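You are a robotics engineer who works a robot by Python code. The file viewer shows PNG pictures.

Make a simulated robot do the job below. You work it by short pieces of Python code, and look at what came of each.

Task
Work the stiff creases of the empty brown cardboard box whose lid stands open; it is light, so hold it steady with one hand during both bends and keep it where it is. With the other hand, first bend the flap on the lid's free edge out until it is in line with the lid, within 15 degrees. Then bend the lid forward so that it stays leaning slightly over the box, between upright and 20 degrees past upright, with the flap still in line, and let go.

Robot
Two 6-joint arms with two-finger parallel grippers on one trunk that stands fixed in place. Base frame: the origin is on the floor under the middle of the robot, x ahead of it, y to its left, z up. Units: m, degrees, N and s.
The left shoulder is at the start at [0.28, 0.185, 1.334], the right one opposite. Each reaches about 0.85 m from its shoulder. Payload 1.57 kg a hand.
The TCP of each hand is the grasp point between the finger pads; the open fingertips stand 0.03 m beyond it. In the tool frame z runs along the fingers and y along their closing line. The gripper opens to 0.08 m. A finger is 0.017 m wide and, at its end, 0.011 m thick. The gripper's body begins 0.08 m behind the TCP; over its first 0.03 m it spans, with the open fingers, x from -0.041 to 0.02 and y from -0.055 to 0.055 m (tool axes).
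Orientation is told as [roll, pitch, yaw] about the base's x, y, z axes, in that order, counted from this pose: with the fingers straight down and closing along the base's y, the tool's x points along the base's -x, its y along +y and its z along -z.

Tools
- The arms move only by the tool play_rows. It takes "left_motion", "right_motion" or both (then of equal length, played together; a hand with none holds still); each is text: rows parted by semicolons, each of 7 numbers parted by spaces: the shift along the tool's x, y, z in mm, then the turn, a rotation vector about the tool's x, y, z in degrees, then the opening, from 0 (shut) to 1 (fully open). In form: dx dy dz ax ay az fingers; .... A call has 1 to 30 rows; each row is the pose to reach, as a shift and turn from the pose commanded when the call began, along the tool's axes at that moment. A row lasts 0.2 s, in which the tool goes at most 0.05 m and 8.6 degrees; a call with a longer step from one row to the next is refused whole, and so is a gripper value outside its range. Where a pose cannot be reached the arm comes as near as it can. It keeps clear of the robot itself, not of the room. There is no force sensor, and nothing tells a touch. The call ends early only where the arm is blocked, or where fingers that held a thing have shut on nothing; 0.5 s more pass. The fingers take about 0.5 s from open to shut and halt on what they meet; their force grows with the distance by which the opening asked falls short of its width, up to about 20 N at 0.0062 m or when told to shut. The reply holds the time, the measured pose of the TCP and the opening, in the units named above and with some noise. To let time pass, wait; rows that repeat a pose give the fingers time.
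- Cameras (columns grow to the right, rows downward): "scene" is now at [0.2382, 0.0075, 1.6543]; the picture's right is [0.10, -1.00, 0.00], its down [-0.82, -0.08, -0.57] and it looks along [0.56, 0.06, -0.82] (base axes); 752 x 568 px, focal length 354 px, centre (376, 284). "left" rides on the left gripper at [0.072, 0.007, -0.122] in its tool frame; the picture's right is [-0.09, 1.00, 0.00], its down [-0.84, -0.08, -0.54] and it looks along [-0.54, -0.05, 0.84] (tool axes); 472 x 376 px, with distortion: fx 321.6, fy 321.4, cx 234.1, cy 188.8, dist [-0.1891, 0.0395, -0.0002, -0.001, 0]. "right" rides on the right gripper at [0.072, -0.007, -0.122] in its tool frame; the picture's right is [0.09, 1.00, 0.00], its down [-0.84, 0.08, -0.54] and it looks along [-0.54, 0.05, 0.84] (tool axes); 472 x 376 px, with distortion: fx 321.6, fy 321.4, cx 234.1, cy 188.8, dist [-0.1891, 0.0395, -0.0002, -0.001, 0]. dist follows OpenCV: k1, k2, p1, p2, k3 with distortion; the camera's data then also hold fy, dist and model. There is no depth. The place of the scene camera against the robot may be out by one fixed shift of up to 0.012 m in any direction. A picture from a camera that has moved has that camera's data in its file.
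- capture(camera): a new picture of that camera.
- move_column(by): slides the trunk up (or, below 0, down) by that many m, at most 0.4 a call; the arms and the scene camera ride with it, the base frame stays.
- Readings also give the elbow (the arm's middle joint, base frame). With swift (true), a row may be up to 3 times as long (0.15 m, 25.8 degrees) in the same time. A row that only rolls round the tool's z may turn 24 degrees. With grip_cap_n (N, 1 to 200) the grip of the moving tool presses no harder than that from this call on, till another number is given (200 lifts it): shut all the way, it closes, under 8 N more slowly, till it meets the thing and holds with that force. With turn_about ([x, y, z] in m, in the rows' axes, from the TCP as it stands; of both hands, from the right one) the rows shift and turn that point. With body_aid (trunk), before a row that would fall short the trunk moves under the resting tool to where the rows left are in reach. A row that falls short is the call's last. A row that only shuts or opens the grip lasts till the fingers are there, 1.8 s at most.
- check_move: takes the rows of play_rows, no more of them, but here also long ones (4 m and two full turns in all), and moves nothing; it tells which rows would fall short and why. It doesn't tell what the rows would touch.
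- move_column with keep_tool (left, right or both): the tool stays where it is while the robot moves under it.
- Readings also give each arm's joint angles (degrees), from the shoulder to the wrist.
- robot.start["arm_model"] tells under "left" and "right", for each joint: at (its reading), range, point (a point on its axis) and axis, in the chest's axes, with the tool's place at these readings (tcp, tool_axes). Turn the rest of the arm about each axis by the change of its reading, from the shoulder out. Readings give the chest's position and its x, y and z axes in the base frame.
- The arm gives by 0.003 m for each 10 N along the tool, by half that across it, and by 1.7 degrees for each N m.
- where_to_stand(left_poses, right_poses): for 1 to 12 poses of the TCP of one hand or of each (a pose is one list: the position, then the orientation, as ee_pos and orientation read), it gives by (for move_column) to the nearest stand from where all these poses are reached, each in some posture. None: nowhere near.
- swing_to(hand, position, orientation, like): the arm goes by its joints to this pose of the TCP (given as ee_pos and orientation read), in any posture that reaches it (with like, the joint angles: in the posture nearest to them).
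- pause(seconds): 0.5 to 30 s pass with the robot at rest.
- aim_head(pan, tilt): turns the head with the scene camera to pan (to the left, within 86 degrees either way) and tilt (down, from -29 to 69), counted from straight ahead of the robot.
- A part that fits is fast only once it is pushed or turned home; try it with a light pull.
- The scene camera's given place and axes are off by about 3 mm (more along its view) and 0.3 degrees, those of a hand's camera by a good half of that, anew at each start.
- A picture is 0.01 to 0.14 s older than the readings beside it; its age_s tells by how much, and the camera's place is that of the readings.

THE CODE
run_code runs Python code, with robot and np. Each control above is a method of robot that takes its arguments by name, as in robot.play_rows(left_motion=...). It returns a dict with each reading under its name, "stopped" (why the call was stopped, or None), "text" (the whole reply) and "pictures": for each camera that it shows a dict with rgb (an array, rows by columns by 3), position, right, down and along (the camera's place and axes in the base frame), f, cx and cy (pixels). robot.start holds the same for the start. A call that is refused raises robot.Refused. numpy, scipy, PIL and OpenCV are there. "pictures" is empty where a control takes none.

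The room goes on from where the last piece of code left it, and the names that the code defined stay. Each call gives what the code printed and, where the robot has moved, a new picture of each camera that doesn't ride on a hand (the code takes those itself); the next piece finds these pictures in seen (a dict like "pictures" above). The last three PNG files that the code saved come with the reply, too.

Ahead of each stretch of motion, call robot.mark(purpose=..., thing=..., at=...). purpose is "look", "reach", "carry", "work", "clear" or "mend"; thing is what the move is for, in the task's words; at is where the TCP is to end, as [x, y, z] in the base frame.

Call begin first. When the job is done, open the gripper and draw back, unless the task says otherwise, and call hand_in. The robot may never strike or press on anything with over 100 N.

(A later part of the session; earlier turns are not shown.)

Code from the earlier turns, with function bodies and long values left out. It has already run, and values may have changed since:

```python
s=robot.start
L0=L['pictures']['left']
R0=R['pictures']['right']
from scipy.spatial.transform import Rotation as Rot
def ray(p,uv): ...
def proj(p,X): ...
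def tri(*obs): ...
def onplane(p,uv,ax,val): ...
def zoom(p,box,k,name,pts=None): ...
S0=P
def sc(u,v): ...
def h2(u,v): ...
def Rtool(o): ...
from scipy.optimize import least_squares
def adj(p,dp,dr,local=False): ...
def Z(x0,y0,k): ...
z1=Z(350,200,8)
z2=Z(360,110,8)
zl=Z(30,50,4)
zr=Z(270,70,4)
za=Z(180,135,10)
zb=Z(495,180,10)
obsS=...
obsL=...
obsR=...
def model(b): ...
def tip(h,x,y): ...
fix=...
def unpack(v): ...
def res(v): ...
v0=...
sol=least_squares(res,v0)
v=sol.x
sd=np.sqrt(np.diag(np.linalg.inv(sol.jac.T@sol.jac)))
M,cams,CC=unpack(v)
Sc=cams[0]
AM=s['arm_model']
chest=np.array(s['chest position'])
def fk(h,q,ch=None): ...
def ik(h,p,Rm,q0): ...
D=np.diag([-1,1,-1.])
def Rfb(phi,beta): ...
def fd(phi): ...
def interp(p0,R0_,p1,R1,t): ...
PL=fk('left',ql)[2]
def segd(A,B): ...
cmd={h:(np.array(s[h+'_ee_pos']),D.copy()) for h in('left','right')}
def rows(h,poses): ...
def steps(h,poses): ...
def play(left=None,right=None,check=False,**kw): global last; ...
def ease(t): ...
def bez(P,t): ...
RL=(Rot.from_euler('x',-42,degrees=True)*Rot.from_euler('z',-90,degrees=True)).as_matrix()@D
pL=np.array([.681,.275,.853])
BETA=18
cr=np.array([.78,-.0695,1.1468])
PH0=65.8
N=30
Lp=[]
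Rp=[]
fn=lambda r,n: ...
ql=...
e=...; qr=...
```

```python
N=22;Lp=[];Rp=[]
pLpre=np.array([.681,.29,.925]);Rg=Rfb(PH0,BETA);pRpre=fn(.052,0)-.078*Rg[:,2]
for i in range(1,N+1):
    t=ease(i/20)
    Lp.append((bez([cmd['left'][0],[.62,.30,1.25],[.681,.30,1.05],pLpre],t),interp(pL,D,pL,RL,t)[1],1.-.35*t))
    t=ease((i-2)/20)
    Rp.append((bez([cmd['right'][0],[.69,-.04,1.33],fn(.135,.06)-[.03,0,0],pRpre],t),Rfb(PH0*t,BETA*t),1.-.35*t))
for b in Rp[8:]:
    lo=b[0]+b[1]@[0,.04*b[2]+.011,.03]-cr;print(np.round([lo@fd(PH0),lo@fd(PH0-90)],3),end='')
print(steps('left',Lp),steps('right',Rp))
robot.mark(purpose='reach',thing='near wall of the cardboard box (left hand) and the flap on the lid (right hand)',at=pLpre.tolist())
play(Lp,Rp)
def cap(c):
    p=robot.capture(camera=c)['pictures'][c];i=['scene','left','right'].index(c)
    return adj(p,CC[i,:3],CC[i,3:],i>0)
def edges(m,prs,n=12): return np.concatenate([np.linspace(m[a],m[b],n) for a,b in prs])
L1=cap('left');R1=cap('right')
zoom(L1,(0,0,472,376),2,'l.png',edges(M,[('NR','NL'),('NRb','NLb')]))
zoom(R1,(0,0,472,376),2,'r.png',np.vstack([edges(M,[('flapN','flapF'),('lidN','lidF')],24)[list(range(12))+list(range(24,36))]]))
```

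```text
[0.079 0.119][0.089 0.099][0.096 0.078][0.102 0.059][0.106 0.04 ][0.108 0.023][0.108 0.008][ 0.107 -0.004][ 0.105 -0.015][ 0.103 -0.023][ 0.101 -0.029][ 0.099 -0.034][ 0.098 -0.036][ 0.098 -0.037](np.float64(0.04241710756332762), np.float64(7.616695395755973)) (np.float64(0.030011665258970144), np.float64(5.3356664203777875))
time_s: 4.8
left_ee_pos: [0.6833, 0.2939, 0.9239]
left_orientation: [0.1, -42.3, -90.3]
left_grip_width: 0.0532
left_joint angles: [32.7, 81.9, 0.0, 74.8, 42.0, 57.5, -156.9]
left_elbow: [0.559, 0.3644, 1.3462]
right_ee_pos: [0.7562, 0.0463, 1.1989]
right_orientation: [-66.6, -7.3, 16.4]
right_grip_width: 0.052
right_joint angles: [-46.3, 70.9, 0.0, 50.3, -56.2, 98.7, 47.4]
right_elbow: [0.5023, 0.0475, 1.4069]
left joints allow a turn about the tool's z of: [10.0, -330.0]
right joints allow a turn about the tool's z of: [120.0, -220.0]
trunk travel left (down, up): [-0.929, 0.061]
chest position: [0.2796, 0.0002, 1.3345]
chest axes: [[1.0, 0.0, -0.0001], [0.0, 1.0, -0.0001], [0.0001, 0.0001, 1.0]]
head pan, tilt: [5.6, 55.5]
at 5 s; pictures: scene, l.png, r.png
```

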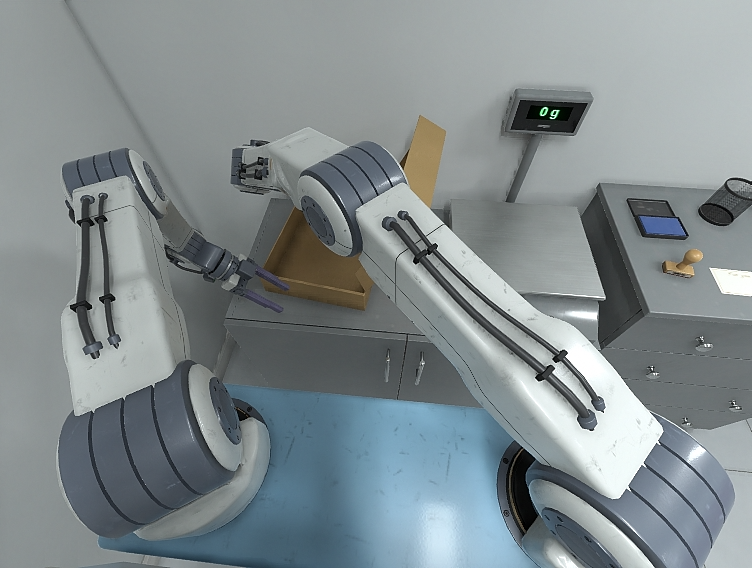

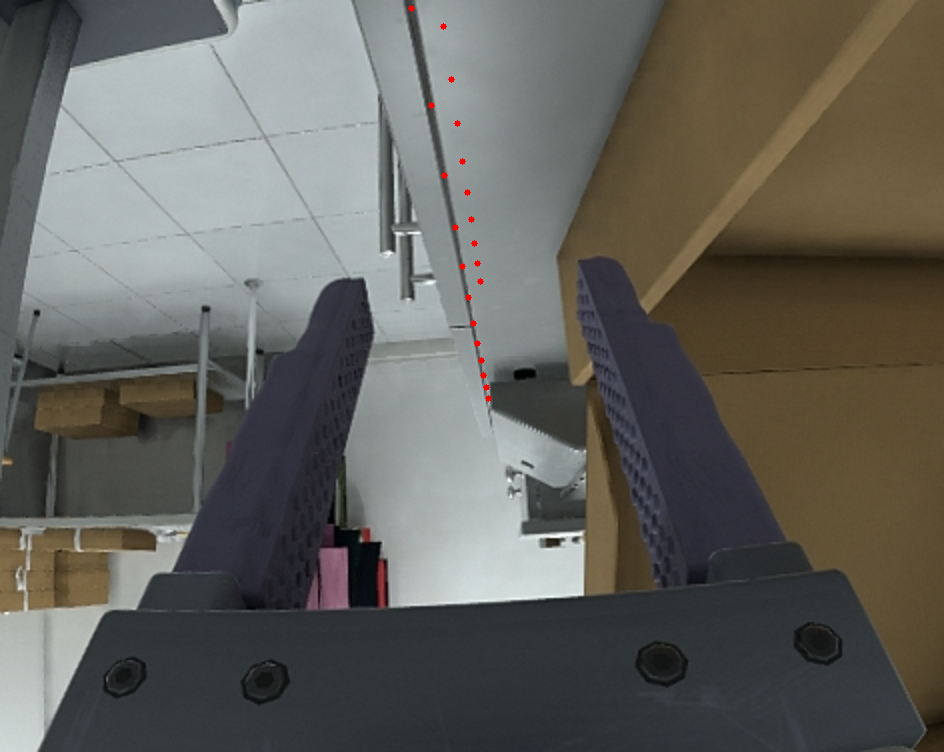

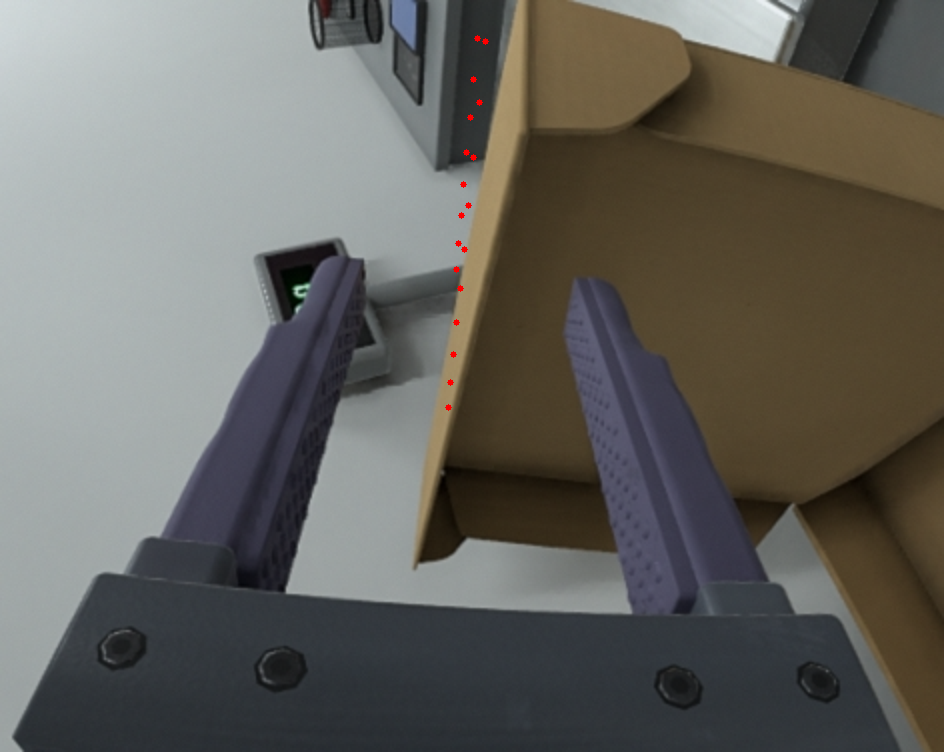

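```python
S1=cap('scene');L1=cap('left');R1=cap('right')
zoom(S1,(220,100,480,340),4,'a.png');zoom(L1,(200,0,472,300),4,'l.png');zoom(R1,(180,0,472,300),4,'r.png')
# clearance of the commanded paths from the box as it first stood
def surf(a,b,c,n=25): return np.array([a+(b-a)*u+(c-a)*w for u in np.linspace(0,1,n) for w in np.linspace(0,1,n)])
BX=np.vstack([surf(M['lidN'],M['lidF'],M['flapN'],40),surf(M['NR'],M['FR'],M['lidN']),surf(M['NR'],M['FR'],M['NL'],40)])
from scipy.spatial import cKDTree
T=cKDTree(BX)
for h,PP in(('left',Lp),('right',Rp)):
    q=s[h+'_joint angles']
    for p,Rm,g in PP[6:]:
        q,_=ik(h,p,Rm,q);J=fk(h,q)[2]
        fing=[p+Rm@[x,sg*(.04*g+y),z] for x in(-.0085,.0085) for sg in(1,-1) for y in(0,.011) for z in np.linspace(-.08,.03,6)]
        print(h,p.round(3),'fing %.3f cam %.3f wrist %.3f fore %.3f'%(T.query(fing)[0].min(),T.query(p+Rm@[.072,0,-.122])[0],T.query(J[5])[0],T.query(np.linspace(J[3],J[5],10))[0].min()))
```

```text
left [0.614 0.26  1.274] fing 0.232 cam 0.395 wrist 0.444 fore 0.444
left [0.625 0.271 1.236] fing 0.232 cam 0.391 wrist 0.431 fore 0.431
left [0.635 0.279 1.195] fing 0.238 cam 0.389 wrist 0.421 fore 0.421
left [0.645 0.286 1.155] fing 0.239 cam 0.378 wrist 0.414 fore 0.414
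left [0.654 0.29  1.115] fing 0.200 cam 0.330 wrist 0.411 fore 0.411
left [0.662 0.293 1.077] fing 0.163 cam 0.285 wrist 0.401 fore 0.401
left [0.669 0.294 1.042] fing 0.129 cam 0.245 wrist 0.362 fore 0.362
left [0.674 0.294 1.011] fing 0.099 cam 0.209 wrist 0.327 fore 0.327
left [0.677 0.293 0.984] fing 0.074 cam 0.180 wrist 0.298 fore 0.298
left [0.679 0.293 0.963] fing 0.054 cam 0.157 wrist 0.275 fore 0.275
left [0.68  0.292 0.946] fing 0.038 cam 0.140 wrist 0.257 fore 0.257
left [0.681 0.291 0.934] fing 0.027 cam 0.129 wrist 0.244 fore 0.244
left [0.681 0.29  0.927] fing 0.021 cam 0.123 wrist 0.237 fore 0.237
left [0.681 0.29  0.925] fing 0.019 cam 0.121 wrist 0.235 fore 0.235
left [0.681 0.29  0.925] fing 0.019 cam 0.121 wrist 0.235 fore 0.235
left [0.681 0.29  0.925] fing 0.019 cam 0.121 wrist 0.235 fore 0.235
right [ 0.626 -0.125  1.35 ] fing 0.160 cam 0.332 wrist 0.406 fore 0.406
right [ 0.642 -0.104  1.341] fing 0.139 cam 0.308 wrist 0.386 fore 0.386
right [ 0.659 -0.082  1.331] fing 0.118 cam 0.283 wrist 0.366 fore 0.366
right [ 0.676 -0.06   1.318] fing 0.097 cam 0.259 wrist 0.347 fore 0.347
right [ 0.692 -0.04   1.305] fing 0.078 cam 0.236 wrist 0.329 fore 0.329
right [ 0.707 -0.021  1.291] fing 0.061 cam 0.215 wrist 0.314 fore 0.314
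right [ 0.72  -0.005  1.277] fing 0.047 cam 0.198 wrist 0.301 fore 0.301
right [0.731 0.009 1.262] fing 0.036 cam 0.183 wrist 0.291 fore 0.291
right [0.739 0.02  1.249] fing 0.030 cam 0.172 wrist 0.283 fore 0.281
right [0.745 0.028 1.236] fing 0.026 cam 0.163 wrist 0.276 fore 0.270
right [0.75  0.035 1.225] fing 0.025 cam 0.157 wrist 0.272 fore 0.261
right [0.753 0.039 1.216] fing 0.027 cam 0.152 wrist 0.268 fore 0.251
right [0.754 0.042 1.208] fing 0.029 cam 0.149 wrist 0.266 fore 0.244
right [0.755 0.044 1.203] fing 0.031 cam 0.147 wrist 0.264 fore 0.239
right [0.756 0.045 1.2  ] fing 0.031 cam 0.146 wrist 0.264 fore 0.236
right [0.756 0.046 1.199] fing 0.030 cam 0.146 wrist 0.263 fore 0.235
at 5 s; pictures: a.png, l.png, r.png
```

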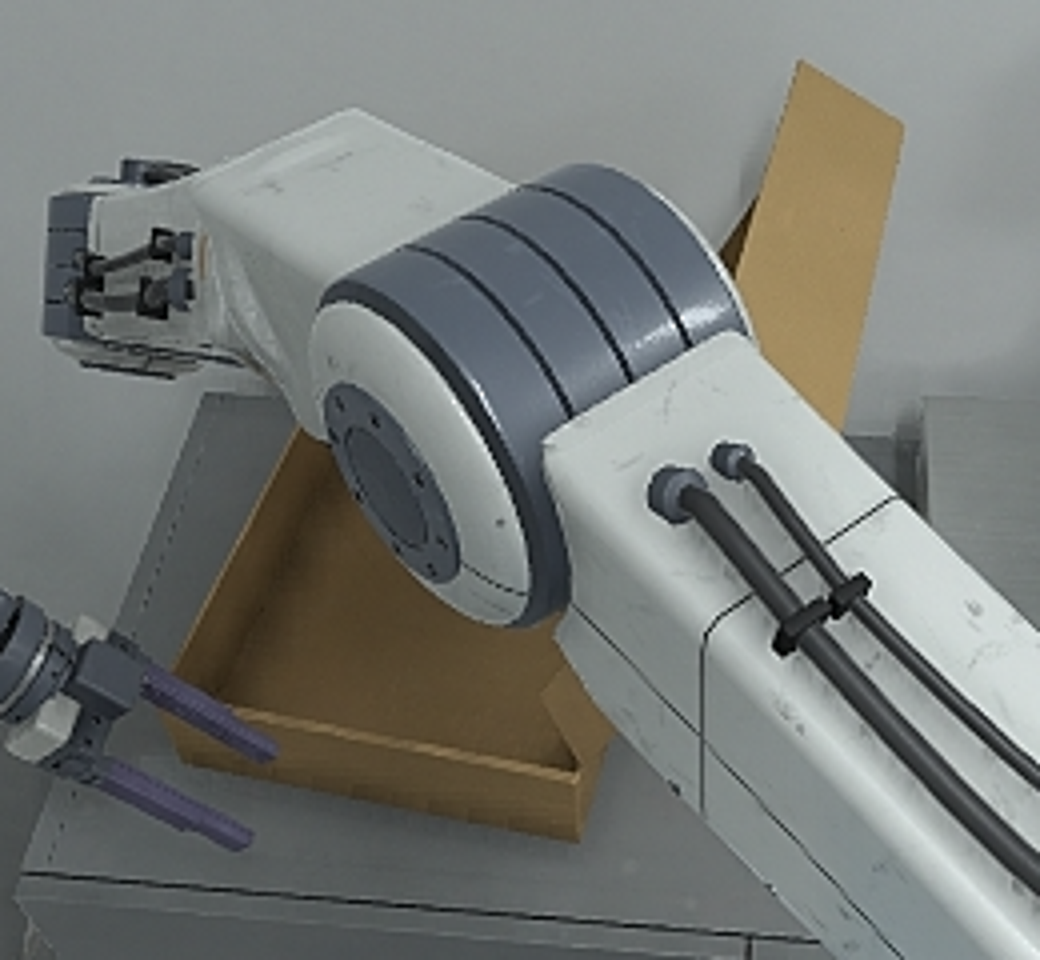

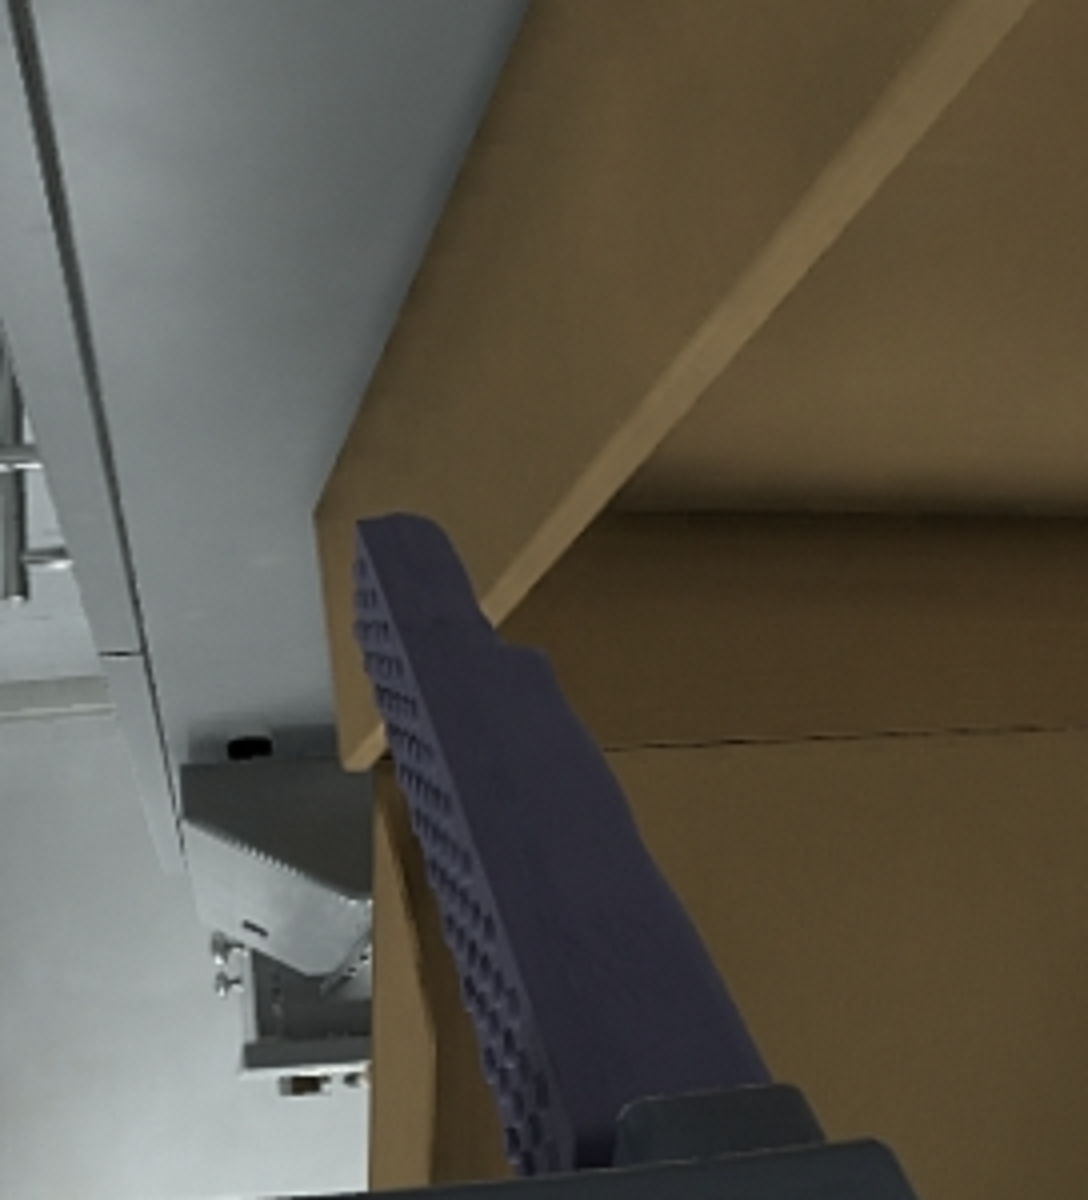

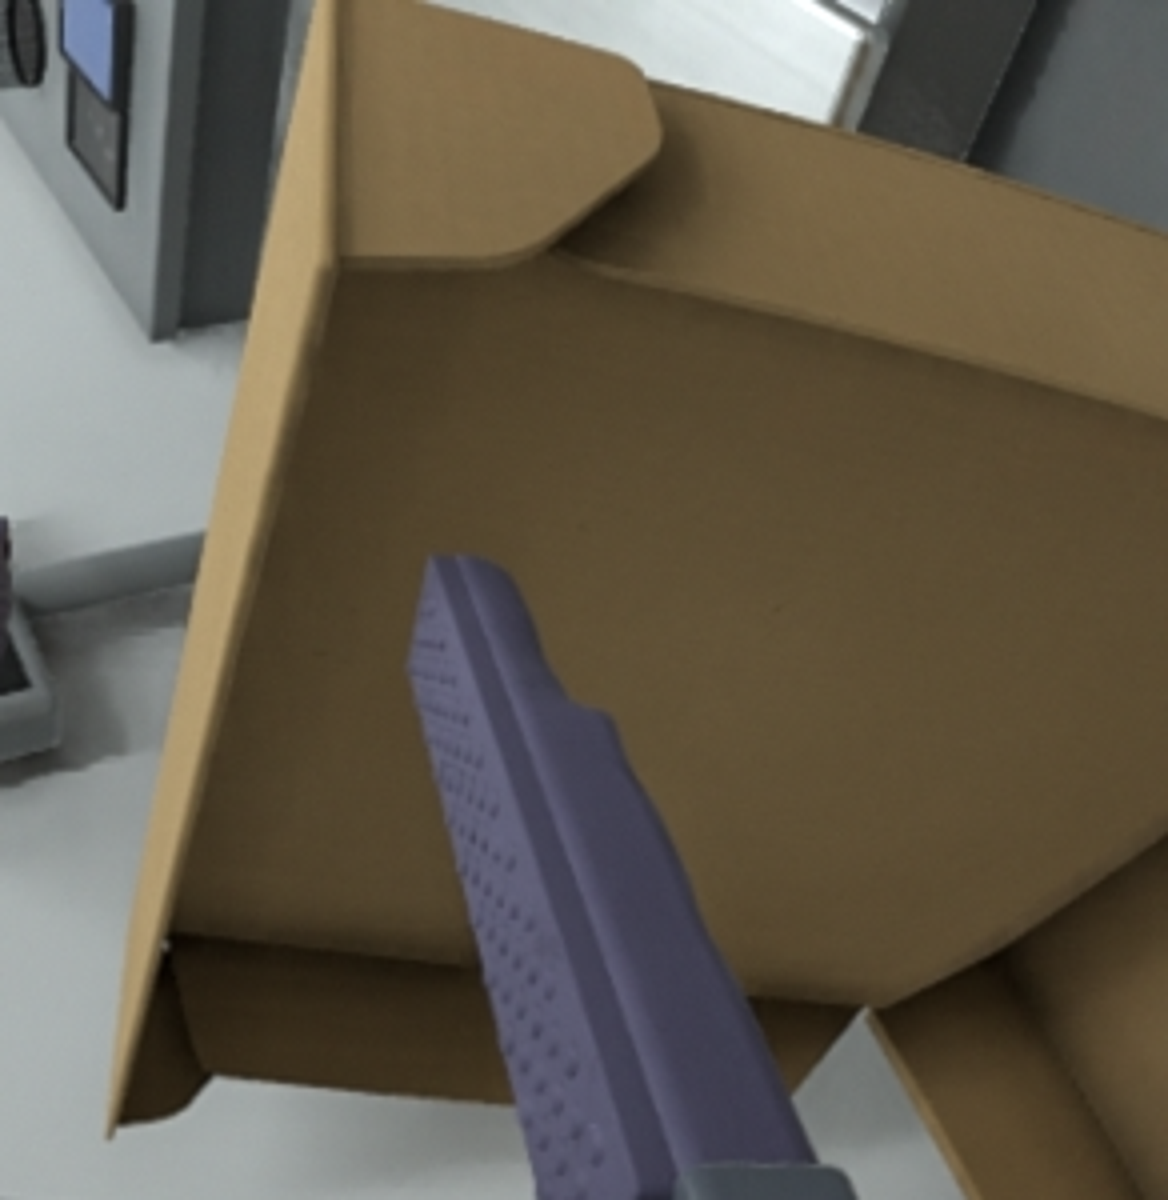

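```python
rawS1=robot.capture(camera='scene')['pictures']['scene'];rawL1=robot.capture(camera='left')['pictures']['left'];rawR1=robot.capture(camera='right')['pictures']['right']
zl1=Z(200,0,4);zr1=Z(180,0,4)
oS1=dict(flapF=sc(799,59),lidF=sc(906,125),NRb=sc(581,843),NLb=sc(182,762),NR=sc(580,782),cabMid=z1(457,1072))
oL1=dict(NRb=zl1(314,514),NR=zl1(341,770),cabMid=zl1(143,654))
oR1=dict(flapN=zr1(324,265),flapF=zr1(108,1139),FR=zr1(864,1010))
def unp2(v):
    m,cams,c=unpack(v[:42]);b=v[:12].copy();b[[0,1,3,8,10]]=v[42:47]
    m2=model(b);m2['cabMid']=m['cabMid']
    return b,m2,[adj(p,c[i,:3],c[i,3:],i>0) for i,p in enumerate((rawS1,rawL1,rawR1))]
def res2(v):
    r=list(res(v[:42]));b,m2,cs=unp2(v)
    for cam,o in zip(cs,(oS1,oL1,oR1)):
        for k,uv in o.items(): r+=list((proj(cam,m2[k])[0]-uv)/.7)
    return np.array(r)
sol2=least_squares(res2,np.r_[v,.72,.07,-.1,v[8],v[10]],loss='soft_l1');w=sol2.x
B0=w[:12].copy();B1,M1,cs=unp2(w);M,_,CC=unpack(w[:42])
print(B0,B1,np.degrees(B0[[3,8,10]]),np.degrees(B1[[3,8,10]]),CC,sol2.fun[-24:].round(1),sep='\n')
for k in M1: print(k,M1[k])
print('centre shift',(M1['NR']+M1['FL'])/2-(M['NR']+M['FL'])/2)
zoom(cs[1],(0,0,472,376),2,'l.png',edges(M1,[('NR','NL'),('NRb','NLb'),('NR','FR')]))
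zoom(cs[2],(0,0,472,376),2,'r.png',edges(M1,[('flapN','flapF'),('lidN','lidF')]))
```

```text
[ 0.6755  0.0508  0.8022  0.0003  0.3462  0.293   0.0781  0.2946 -0.4233
  0.0773  1.5741  0.0008]
[ 0.7248  0.08    0.8022 -0.1359  0.3462  0.293   0.0781  0.2946 -0.4491
  0.0773  1.5677  0.0008]
[  0.018  -24.2561  90.1893]
[ -7.7891 -25.7311  89.8213]
[[ 0.0005 -0.0079 -0.0034 -0.0035 -0.0013  0.0031]
 [-0.0007  0.0009  0.0001  0.0001 -0.0024 -0.0029]
 [ 0.001  -0.0008 -0.0009 -0.0029  0.0007  0.0018]]
[ 0.3 -0.2  0.3  0.2 -0.   0.3  1.   0.3 -0.9  0.3  0.5 -0.   0.1 -0.3
  0.4 -0.5 -0.3  2.6 -0.  -0.2  0.3  1.  -0.2 -0.4]
NRb [0.7248 0.08   0.8022]
NR [0.7248 0.08   0.8803]
NL [0.7645 0.3703 0.8803]
NLb [0.7645 0.3703 0.8022]
FL [1.1075 0.3234 0.8803]
FR [1.0678 0.0331 0.8803]
lidN [ 0.7083 -0.0468  1.1457]
lidF [ 1.0497 -0.0935  1.1457]
flapN [0.7177 0.0221 1.1795]
flapF [ 1.0591 -0.0246  1.1795]
cabMid [ 0.6655 -0.0392  0.8022]
centre shift [0.0676 0.0043 0.    ]
at 5 s; pictures: l.png, r.png
```

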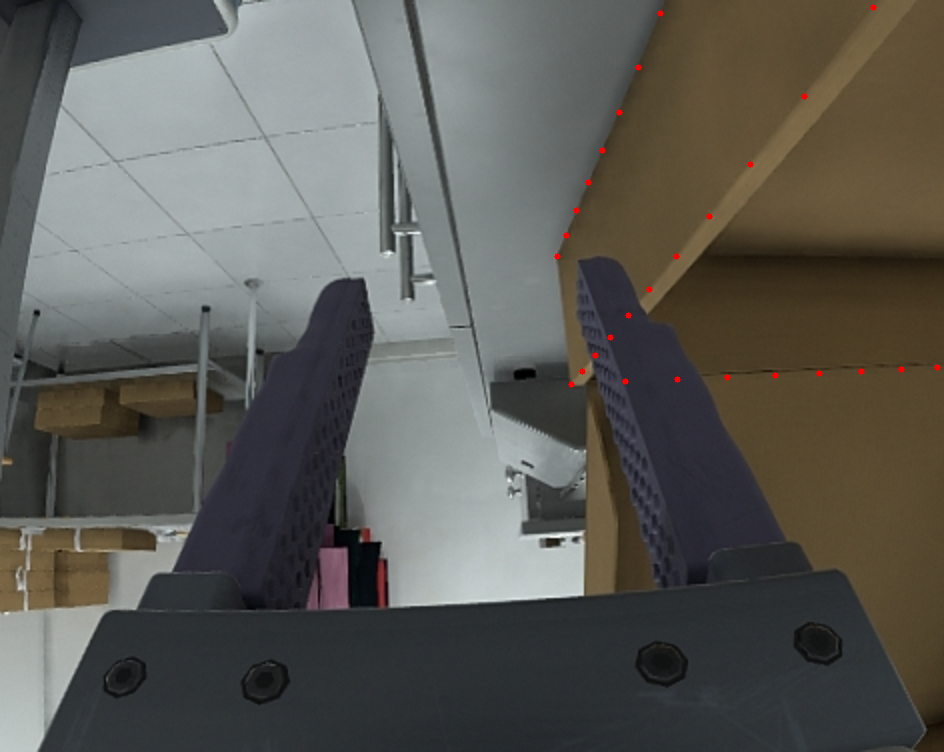

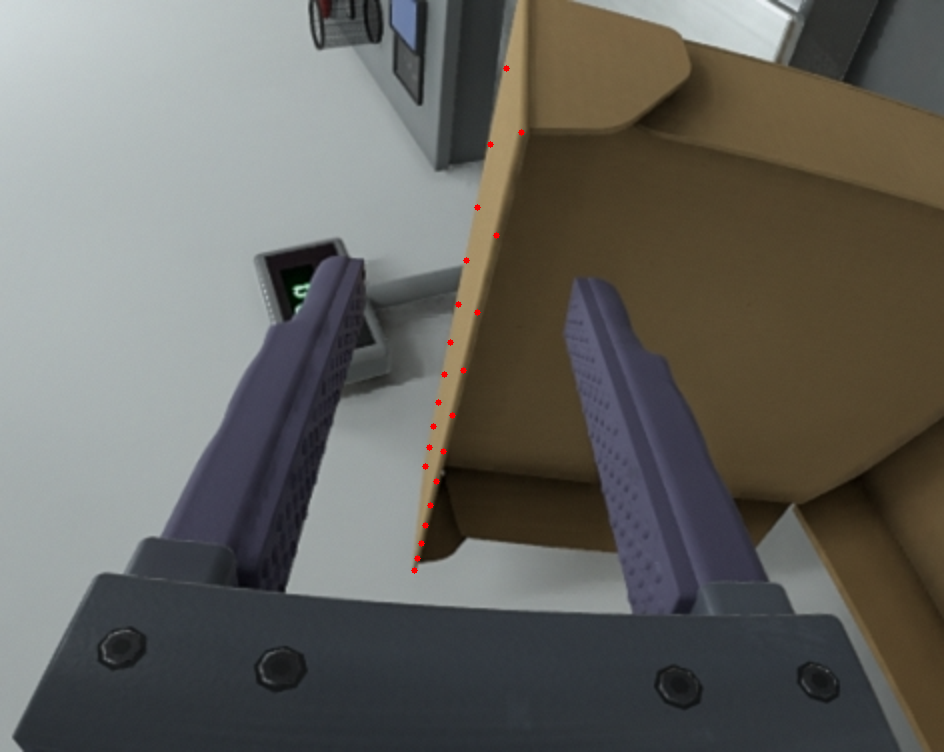

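```python
def Rb(b): return Rot.from_euler('z',b[3]).as_matrix()
def W(b,p): return b[:3]+Rb(b)@np.array(p,float)
def meas(h): return np.array(last[h+'_ee_pos']),Rtool(last[h+'_orientation'])
for h in cmd:
    m=meas(h);print(h,m[0]-cmd[h][0],np.degrees(Rot.from_matrix(m[1]@cmd[h][1].T).as_rotvec()))
cmd['left']=meas('left')
# wall thickness from the left picture
for uv in (zl1(965,0),zl1(1035,0),zl1(480,603),zl1(495,628)):
    print(Rb(B1).T@(onplane(cs[1],uv,2,B1[2]+B1[6])-B1[:3]))
for yl,tilt in((.224,42),(.21,42),(.21,40)):
    g=W(B1,[.004,yl,.051]);Rm=Rb(B1)@(Rot.from_euler('x',-tilt,degrees=True)*Rot.from_euler('z',-90,degrees=True)).as_matrix()@D
    for dz in (0,.075): print(yl,tilt,dz,g,ik('left',g+[0,0,dz],Rm,last['left_joint angles']))
```

```text
left [ 0.0023  0.0039 -0.0011] [-0.3002 -0.0734 -0.2329]
right [0.0003 0.0007 0.0004] [ 0.251   0.0505 -0.0754]
[0.0007 0.2683 0.0781]
[0.0077 0.2697 0.0781]
[0.0001 0.1215 0.0781]
[0.0077 0.1079 0.0781]
0.224 42 0 [0.7592 0.3014 0.8532] (array([  27.9334,  112.9248,    0.    ,   13.0998,   33.4307,   79.2356,
       -138.6266]), np.float64(14.401190484547884))
0.224 42 0.075 [0.7592 0.3014 0.8532] (array([  27.9769,   97.4716,    0.    ,   32.8249,   33.5133,   79.4863,
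       -140.9916]), np.float64(5.5504323567538864e-12))
0.21 42 0 [0.7573 0.2875 0.8532] (array([  26.7768,  113.2613,    0.    ,   13.0998,   33.9642,   79.5688,
       -138.0183]), np.float64(10.123513396284824))
0.21 42 0.075 [0.7573 0.2875 0.8532] (array([  26.8109,   94.5676,    0.    ,   39.6469,   34.6229,   75.7573,
       -142.5066]), np.float64(3.4021097861482784e-12))
0.21 40 0 [0.7573 0.2875 0.8532] (array([  26.2783,  112.9995,    0.    ,   13.0997,   32.762 ,   78.9607,
       -137.324 ]), np.float64(6.824663471885166))
0.21 40 0.075 [0.7573 0.2875 0.8532] (array([  26.3071,   92.4531,    0.    ,   43.4668,   33.9082,   72.5569,
       -142.8552]), np.float64(1.4293604587608183e-13))
at 5 s; pictures: none, as the robot has not moved
```

```python
gl=np.array([.004,.215,.051])
gL=W(B1,gl);RgL=Rb(B1)@RL
robot.mark(purpose='reach',thing='near wall of the cardboard box, at its new place',at=gL.tolist())
p0,R0_=cmd['left']
play(left=[(*interp(p0,R0_,gL+[0,0,.075],RgL,ease(i/5)),.65) for i in range(1,6)])
L2=cap('left');zoom(L2,(0,0,472,376),2,'l.png',edges(M1,[('NR','NL'),('NRb','NLb'),('NR','FR')]))
```

```text
time_s: 6.3
left_ee_pos: [0.7555, 0.2895, 0.9276]
left_orientation: [-0.3, -41.8, -97.3]
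left_grip_width: 0.0532
left_joint angles: [27.1, 93.8, 0.0, 41.2, 34.6, 75.1, -142.7]
left_elbow: [0.5696, 0.3334, 1.2766]
right_ee_pos: [0.7561, 0.0463, 1.1988]
right_orientation: [-66.9, -7.3, 16.6]
right_grip_width: 0.052
right_joint angles: [-46.3, 70.9, 0.0, 50.4, -56.2, 98.6, 47.3]
right_elbow: [0.5023, 0.0475, 1.4069]
left joints allow a turn about the tool's z of: [30.0, -310.0]
trunk travel left (down, up): [-0.929, 0.061]
chest position: [0.2795, 0.0001, 1.3345]
chest axes: [[1.0, 0.0001, -0.0001], [-0.0001, 1.0, -0.0001], [0.0001, 0.0001, 1.0]]
head pan, tilt: [5.6, 55.5]
at 6 s; pictures: scene, l.png
```

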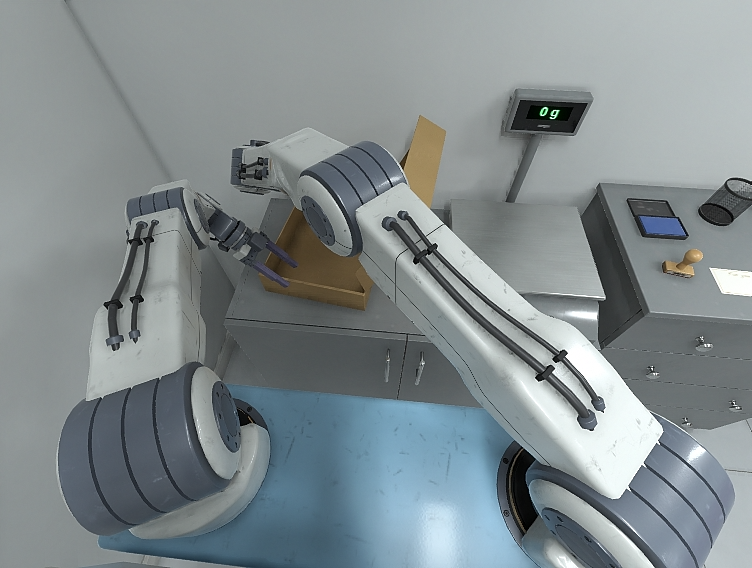

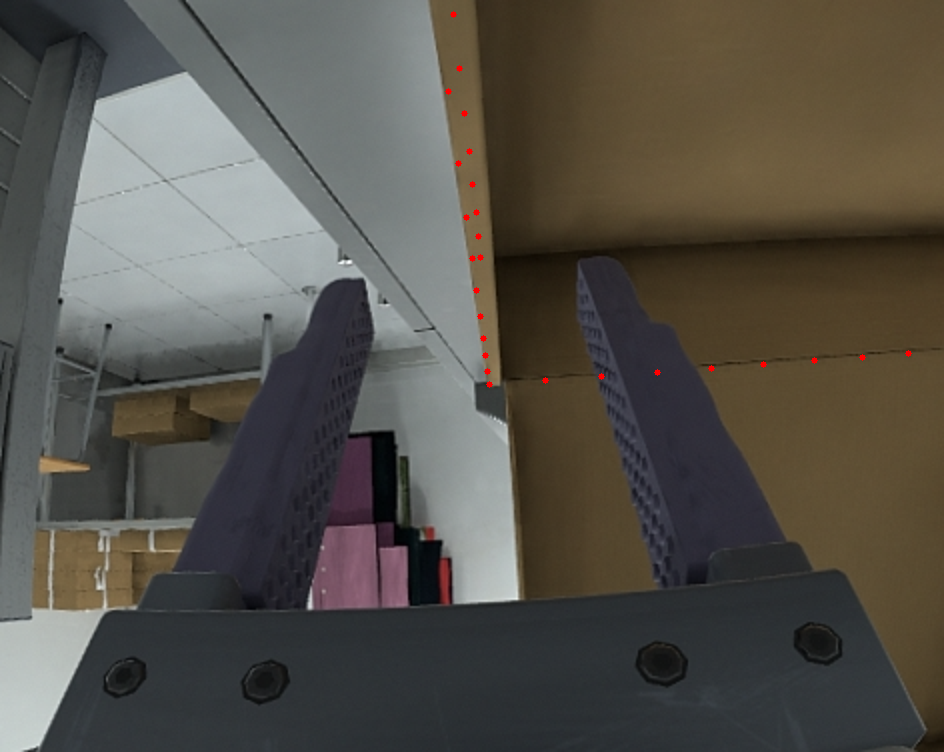

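```python
last=robot.move_column(by=-.075,keep_tool='right');print(last['text'])
chest=np.array(last['chest position'])
cmd['left']=meas('left');cmd['right']=meas('right')
assert abs(cmd['left'][0][2]-.853)<.006 and not last['stopped']
play(left=[(*cmd['left'],0.)])
L2=cap('left');zoom(L2,(0,0,472,376),2,'l.png',edges(M1,[('NR','NL'),('NRb','NLb'),('NR','FR')]))
R2=cap('right');zoom(R2,(0,0,472,376),2,'r.png',edges(M1,[('flapN','flapF'),('lidN','lidF')]))
```

```text
time_s: 8.2
left_ee_pos: [0.7552, 0.2886, 0.8534]
left_orientation: [-0.2, -41.8, -97.3]
left_grip_width: 0.0532
left_joint angles: [27.1, 94.1, 0.0, 40.8, 34.7, 75.1, -142.7]
left_elbow: [0.5675, 0.3319, 1.2002]
right_ee_pos: [0.7558, 0.0458, 1.1991]
right_orientation: [-66.9, -7.3, 16.6]
right_grip_width: 0.052
right_joint angles: [-46.3, 63.2, 0.0, 51.4, -57.3, 102.3, 41.7]
right_elbow: [0.4931, 0.0376, 1.3779]
trunk travel left (down, up): [-0.854, 0.136]
chest position: [0.2789, -0.0001, 1.2593]
chest axes: [[1.0, 0.0, -0.0001], [0.0, 1.0, -0.0001], [0.0001, 0.0001, 1.0]]
head pan, tilt: [5.6, 55.5]
time_s: 9.0
left_ee_pos: [0.7554, 0.2887, 0.8536]
left_orientation: [-0.1, -41.8, -97.2]
left_grip_width: 0.0081
left_joint angles: [27.1, 94.1, 0.0, 40.7, 34.7, 75.2, -142.7]
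left_elbow: [0.5685, 0.3312, 1.2014]
right_ee_pos: [0.7562, 0.0464, 1.199]
right_orientation: [-66.9, -7.3, 16.6]
right_grip_width: 0.052
right_joint angles: [-46.3, 63.3, 0.0, 51.4, -57.3, 102.3, 41.8]
right_elbow: [0.4931, 0.0376, 1.3779]
left joints allow a turn about the tool's z of: [30.0, -310.0]
trunk travel left (down, up): [-0.854, 0.136]
chest position: [0.2788, -0.0001, 1.2594]
chest axes: [[1.0, 0.0, -0.0001], [0.0, 1.0, -0.0001], [0.0001, 0.0001, 1.0]]
head pan, tilt: [5.6, 55.5]
at 9 s; pictures: scene, l.png, r.png
```

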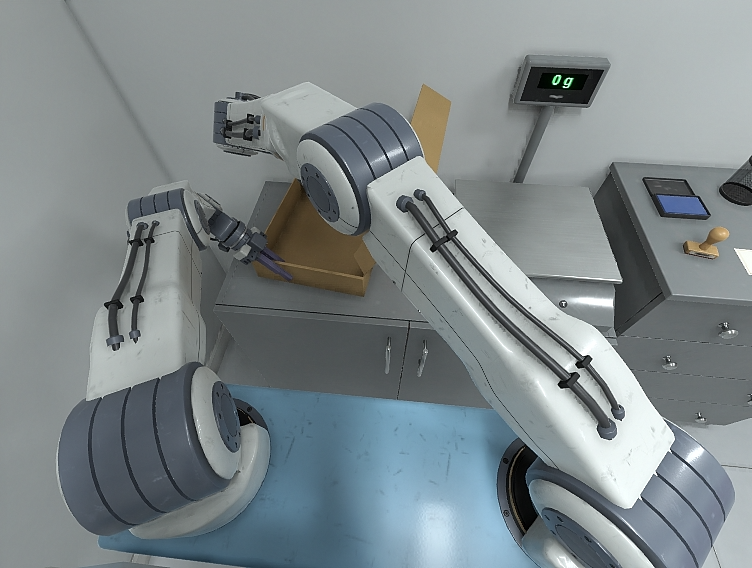

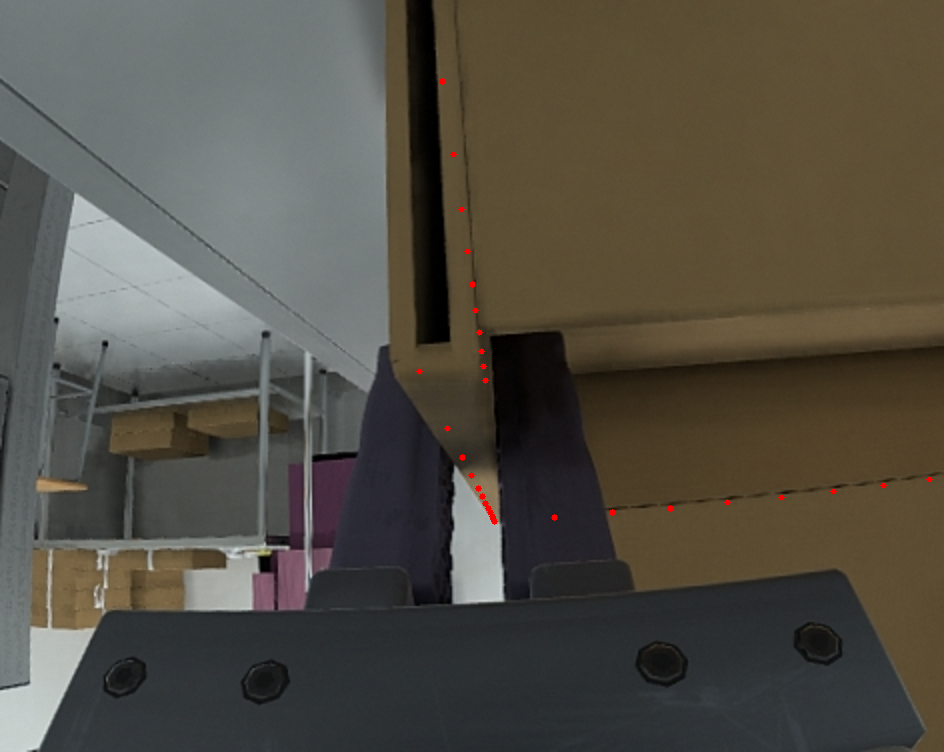

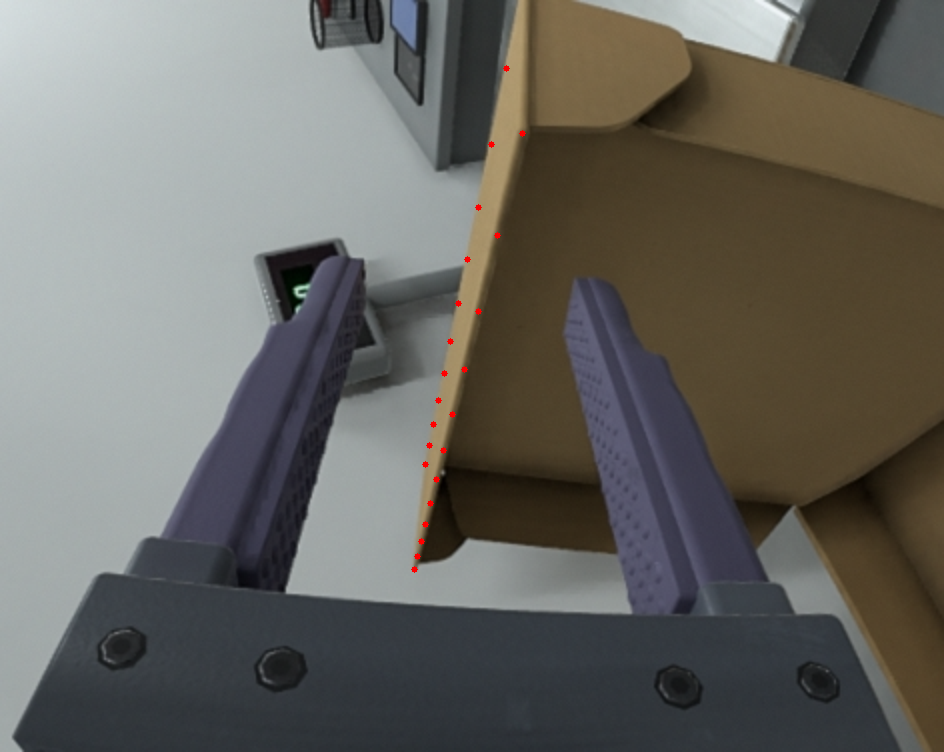

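```python
c1=(M1['NR']+M1['FL'])/2
def Tm(p,Rm,t):
    Rz=Rot.from_euler('z',4.5*t,degrees=True).as_matrix()
    return c1+Rz@(p-c1)+t*np.array([-.0275,-.002,0]),Rz@Rm
PP=[(*Tm(*cmd['left'],ease(i/6)),0.) for i in range(1,7)]
robot.mark(purpose='mend',thing='cardboard box, back toward where it stood',at=PP[-1][0].tolist())
play(left=PP)
B2=B1.copy();B2[:3]=Tm(B1[:3]+[-.001,0,0],np.eye(3),1)[0];B2[3]+=np.radians(4.5);M2=model(B2)
S2=cap('scene');R2=cap('right');L2=cap('left')
zoom(R2,(180,0,472,330),3,'r.png',edges(M2,[('flapN','flapF'),('lidN','lidF'),('FR','FL')]))
zoom(S2,(220,70,480,330),4,'a.png',np.array(list(M2.values())))
zoom(L2,(0,0,472,376),2,'l.png',edges(M2,[('NR','NL'),('NRb','NLb'),('NR','FR')]))
```

```text
time_s: 10.6
left_ee_pos: [0.7226, 0.2755, 0.854]
left_orientation: [0.2, -41.8, -93.2]
left_grip_width: 0.0081
left_joint angles: [28.0, 85.0, 0.0, 64.3, 40.2, 62.3, -150.5]
left_elbow: [0.5689, 0.3387, 1.2512]
right_ee_pos: [0.7563, 0.0464, 1.1989]
right_orientation: [-66.9, -7.2, 16.6]
right_grip_width: 0.052
right_joint angles: [-46.3, 63.3, 0.0, 51.4, -57.3, 102.3, 41.8]
right_elbow: [0.4931, 0.0376, 1.3779]
left joints allow a turn about the tool's z of: [20.0, -320.0]
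trunk travel left (down, up): [-0.854, 0.136]
chest position: [0.2788, -0.0001, 1.2593]
chest axes: [[1.0, 0.0, -0.0001], [0.0, 1.0, -0.0001], [0.0001, 0.0001, 1.0]]
head pan, tilt: [5.6, 55.5]
at 11 s; pictures: scene, r.png, a.png, l.png
```

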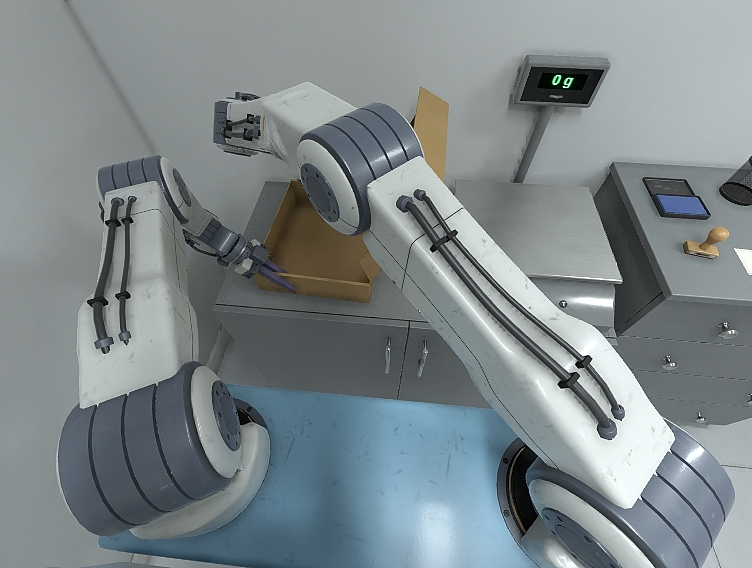

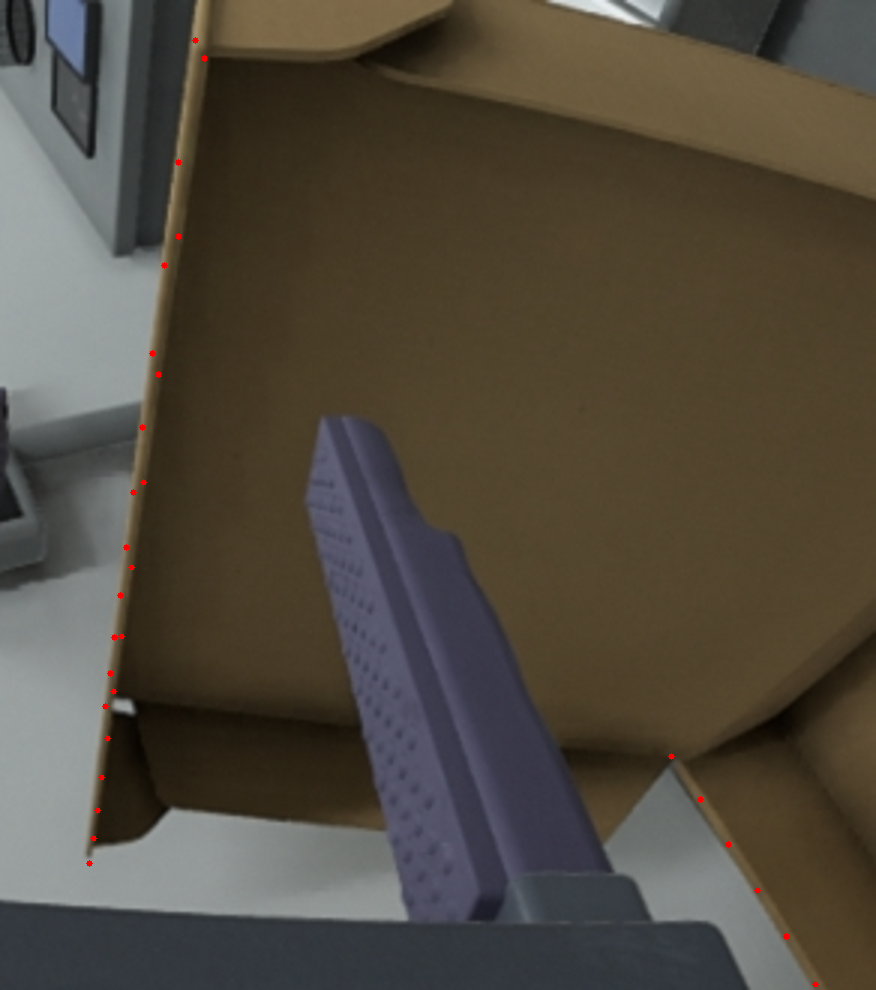

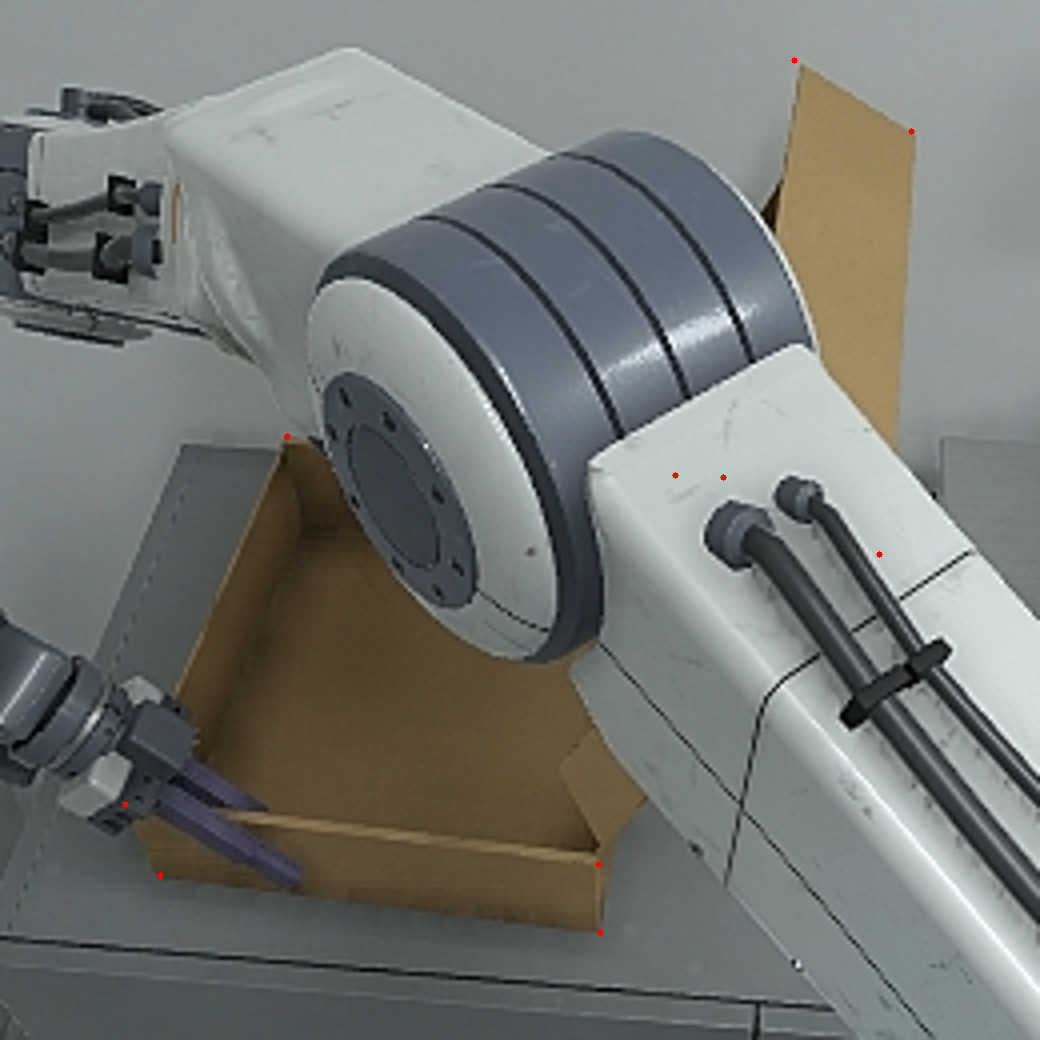

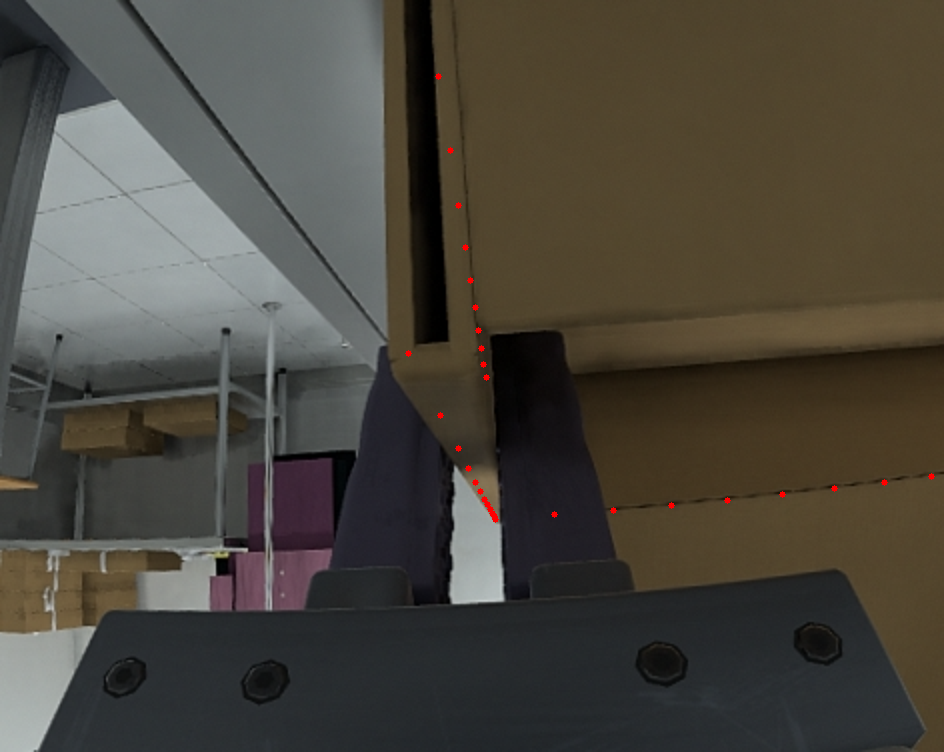

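```python
B2[3]-=np.radians(.2);M2=model(B2)
la=np.degrees(B2[8]);PH0=la+90
XG=.085;RG=.051
crl=np.array([XG,0,B2[6]])+(B2[7]-.001)*fd(la)+.001*fd(la+90)
def flap_pose(phi,r=RG): return W(B2,crl+r*fd(phi)),Rb(B2)@Rfb(phi,BETA)
q=last['right_joint angles']
for phi in np.arange(PH0,-85,-15):
    q,e=ik('right',*flap_pose(phi),q);print(round(phi),q.round(0),round(e,1))
pg,Rg=flap_pose(PH0)
robot.mark(purpose='reach',thing="flap on the lid's free edge",at=pg.tolist())
p0,R0_=cmd['right']
play(right=[(*interp(p0,R0_,pg,Rg,ease(i/6)),.65-.3*i/6) for i in range(1,7)]+[(pg,Rg,0.)])
print(pg,np.degrees(Rot.from_matrix(meas('right')[1]@Rg.T).as_rotvec()))
R2=cap('right');zoom(R2,(0,0,472,376),2,'r.png',edges(M2,[('flapN','flapF'),('lidN','lidF')])[3:])
```

```text
64 [-39.  62.   0.  58. -58.  95.  46.] 0.0
49 [-36.  52.   0.  68. -49.  83.  48.] 0.0
34 [-31.  43.   0.  77. -41.  70.  47.] 0.0
19 [-25.  35.   0.  85. -30.  57.  42.] 0.0
4 [-18.  29.   0.  92. -15.  44.  30.] 0.0
-11 [-9. 26.  0. 98. 10. 36.  8.] 0.0
-26 [ -1.  26.   0. 102.  40.  37. -21.] 0.0
-41 [  7.  30.   0. 105.  63.  46. -43.] 0.0
-56 [ 13.  37.   0. 105.  77.  58. -56.] 0.0
-71 [ 17.  45.   0. 104.  85.  72. -64.] 0.0
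time_s: 12.6
left_ee_pos: [0.7225, 0.2755, 0.854]
left_orientation: [0.2, -41.8, -93.2]
left_grip_width: 0.0081
left_joint angles: [28.0, 85.1, 0.0, 64.2, 40.2, 62.3, -150.5]
left_elbow: [0.5689, 0.3387, 1.2512]
right_ee_pos: [0.788, -0.0232, 1.1703]
right_orientation: [-65.0, -7.8, 12.9]
right_grip_width: 0.0021
right_joint angles: [-38.5, 62.1, 0.0, 59.1, -57.6, 94.3, 45.9]
right_elbow: [0.5213, 0.0057, 1.3816]
right joints allow a turn about the tool's z of: [120.0, -210.0]
trunk travel left (down, up): [-0.854, 0.136]
chest position: [0.2787, -0.0001, 1.2594]
chest axes: [[1.0, 0.0, 0.0], [0.0, 1.0, -0.0001], [0.0, 0.0001, 1.0]]
head pan, tilt: [5.6, 55.5]
[ 0.7864 -0.0224  1.1674] [ 0.383  -0.0049  0.125 ]
at 13 s; pictures: scene, r.png
```

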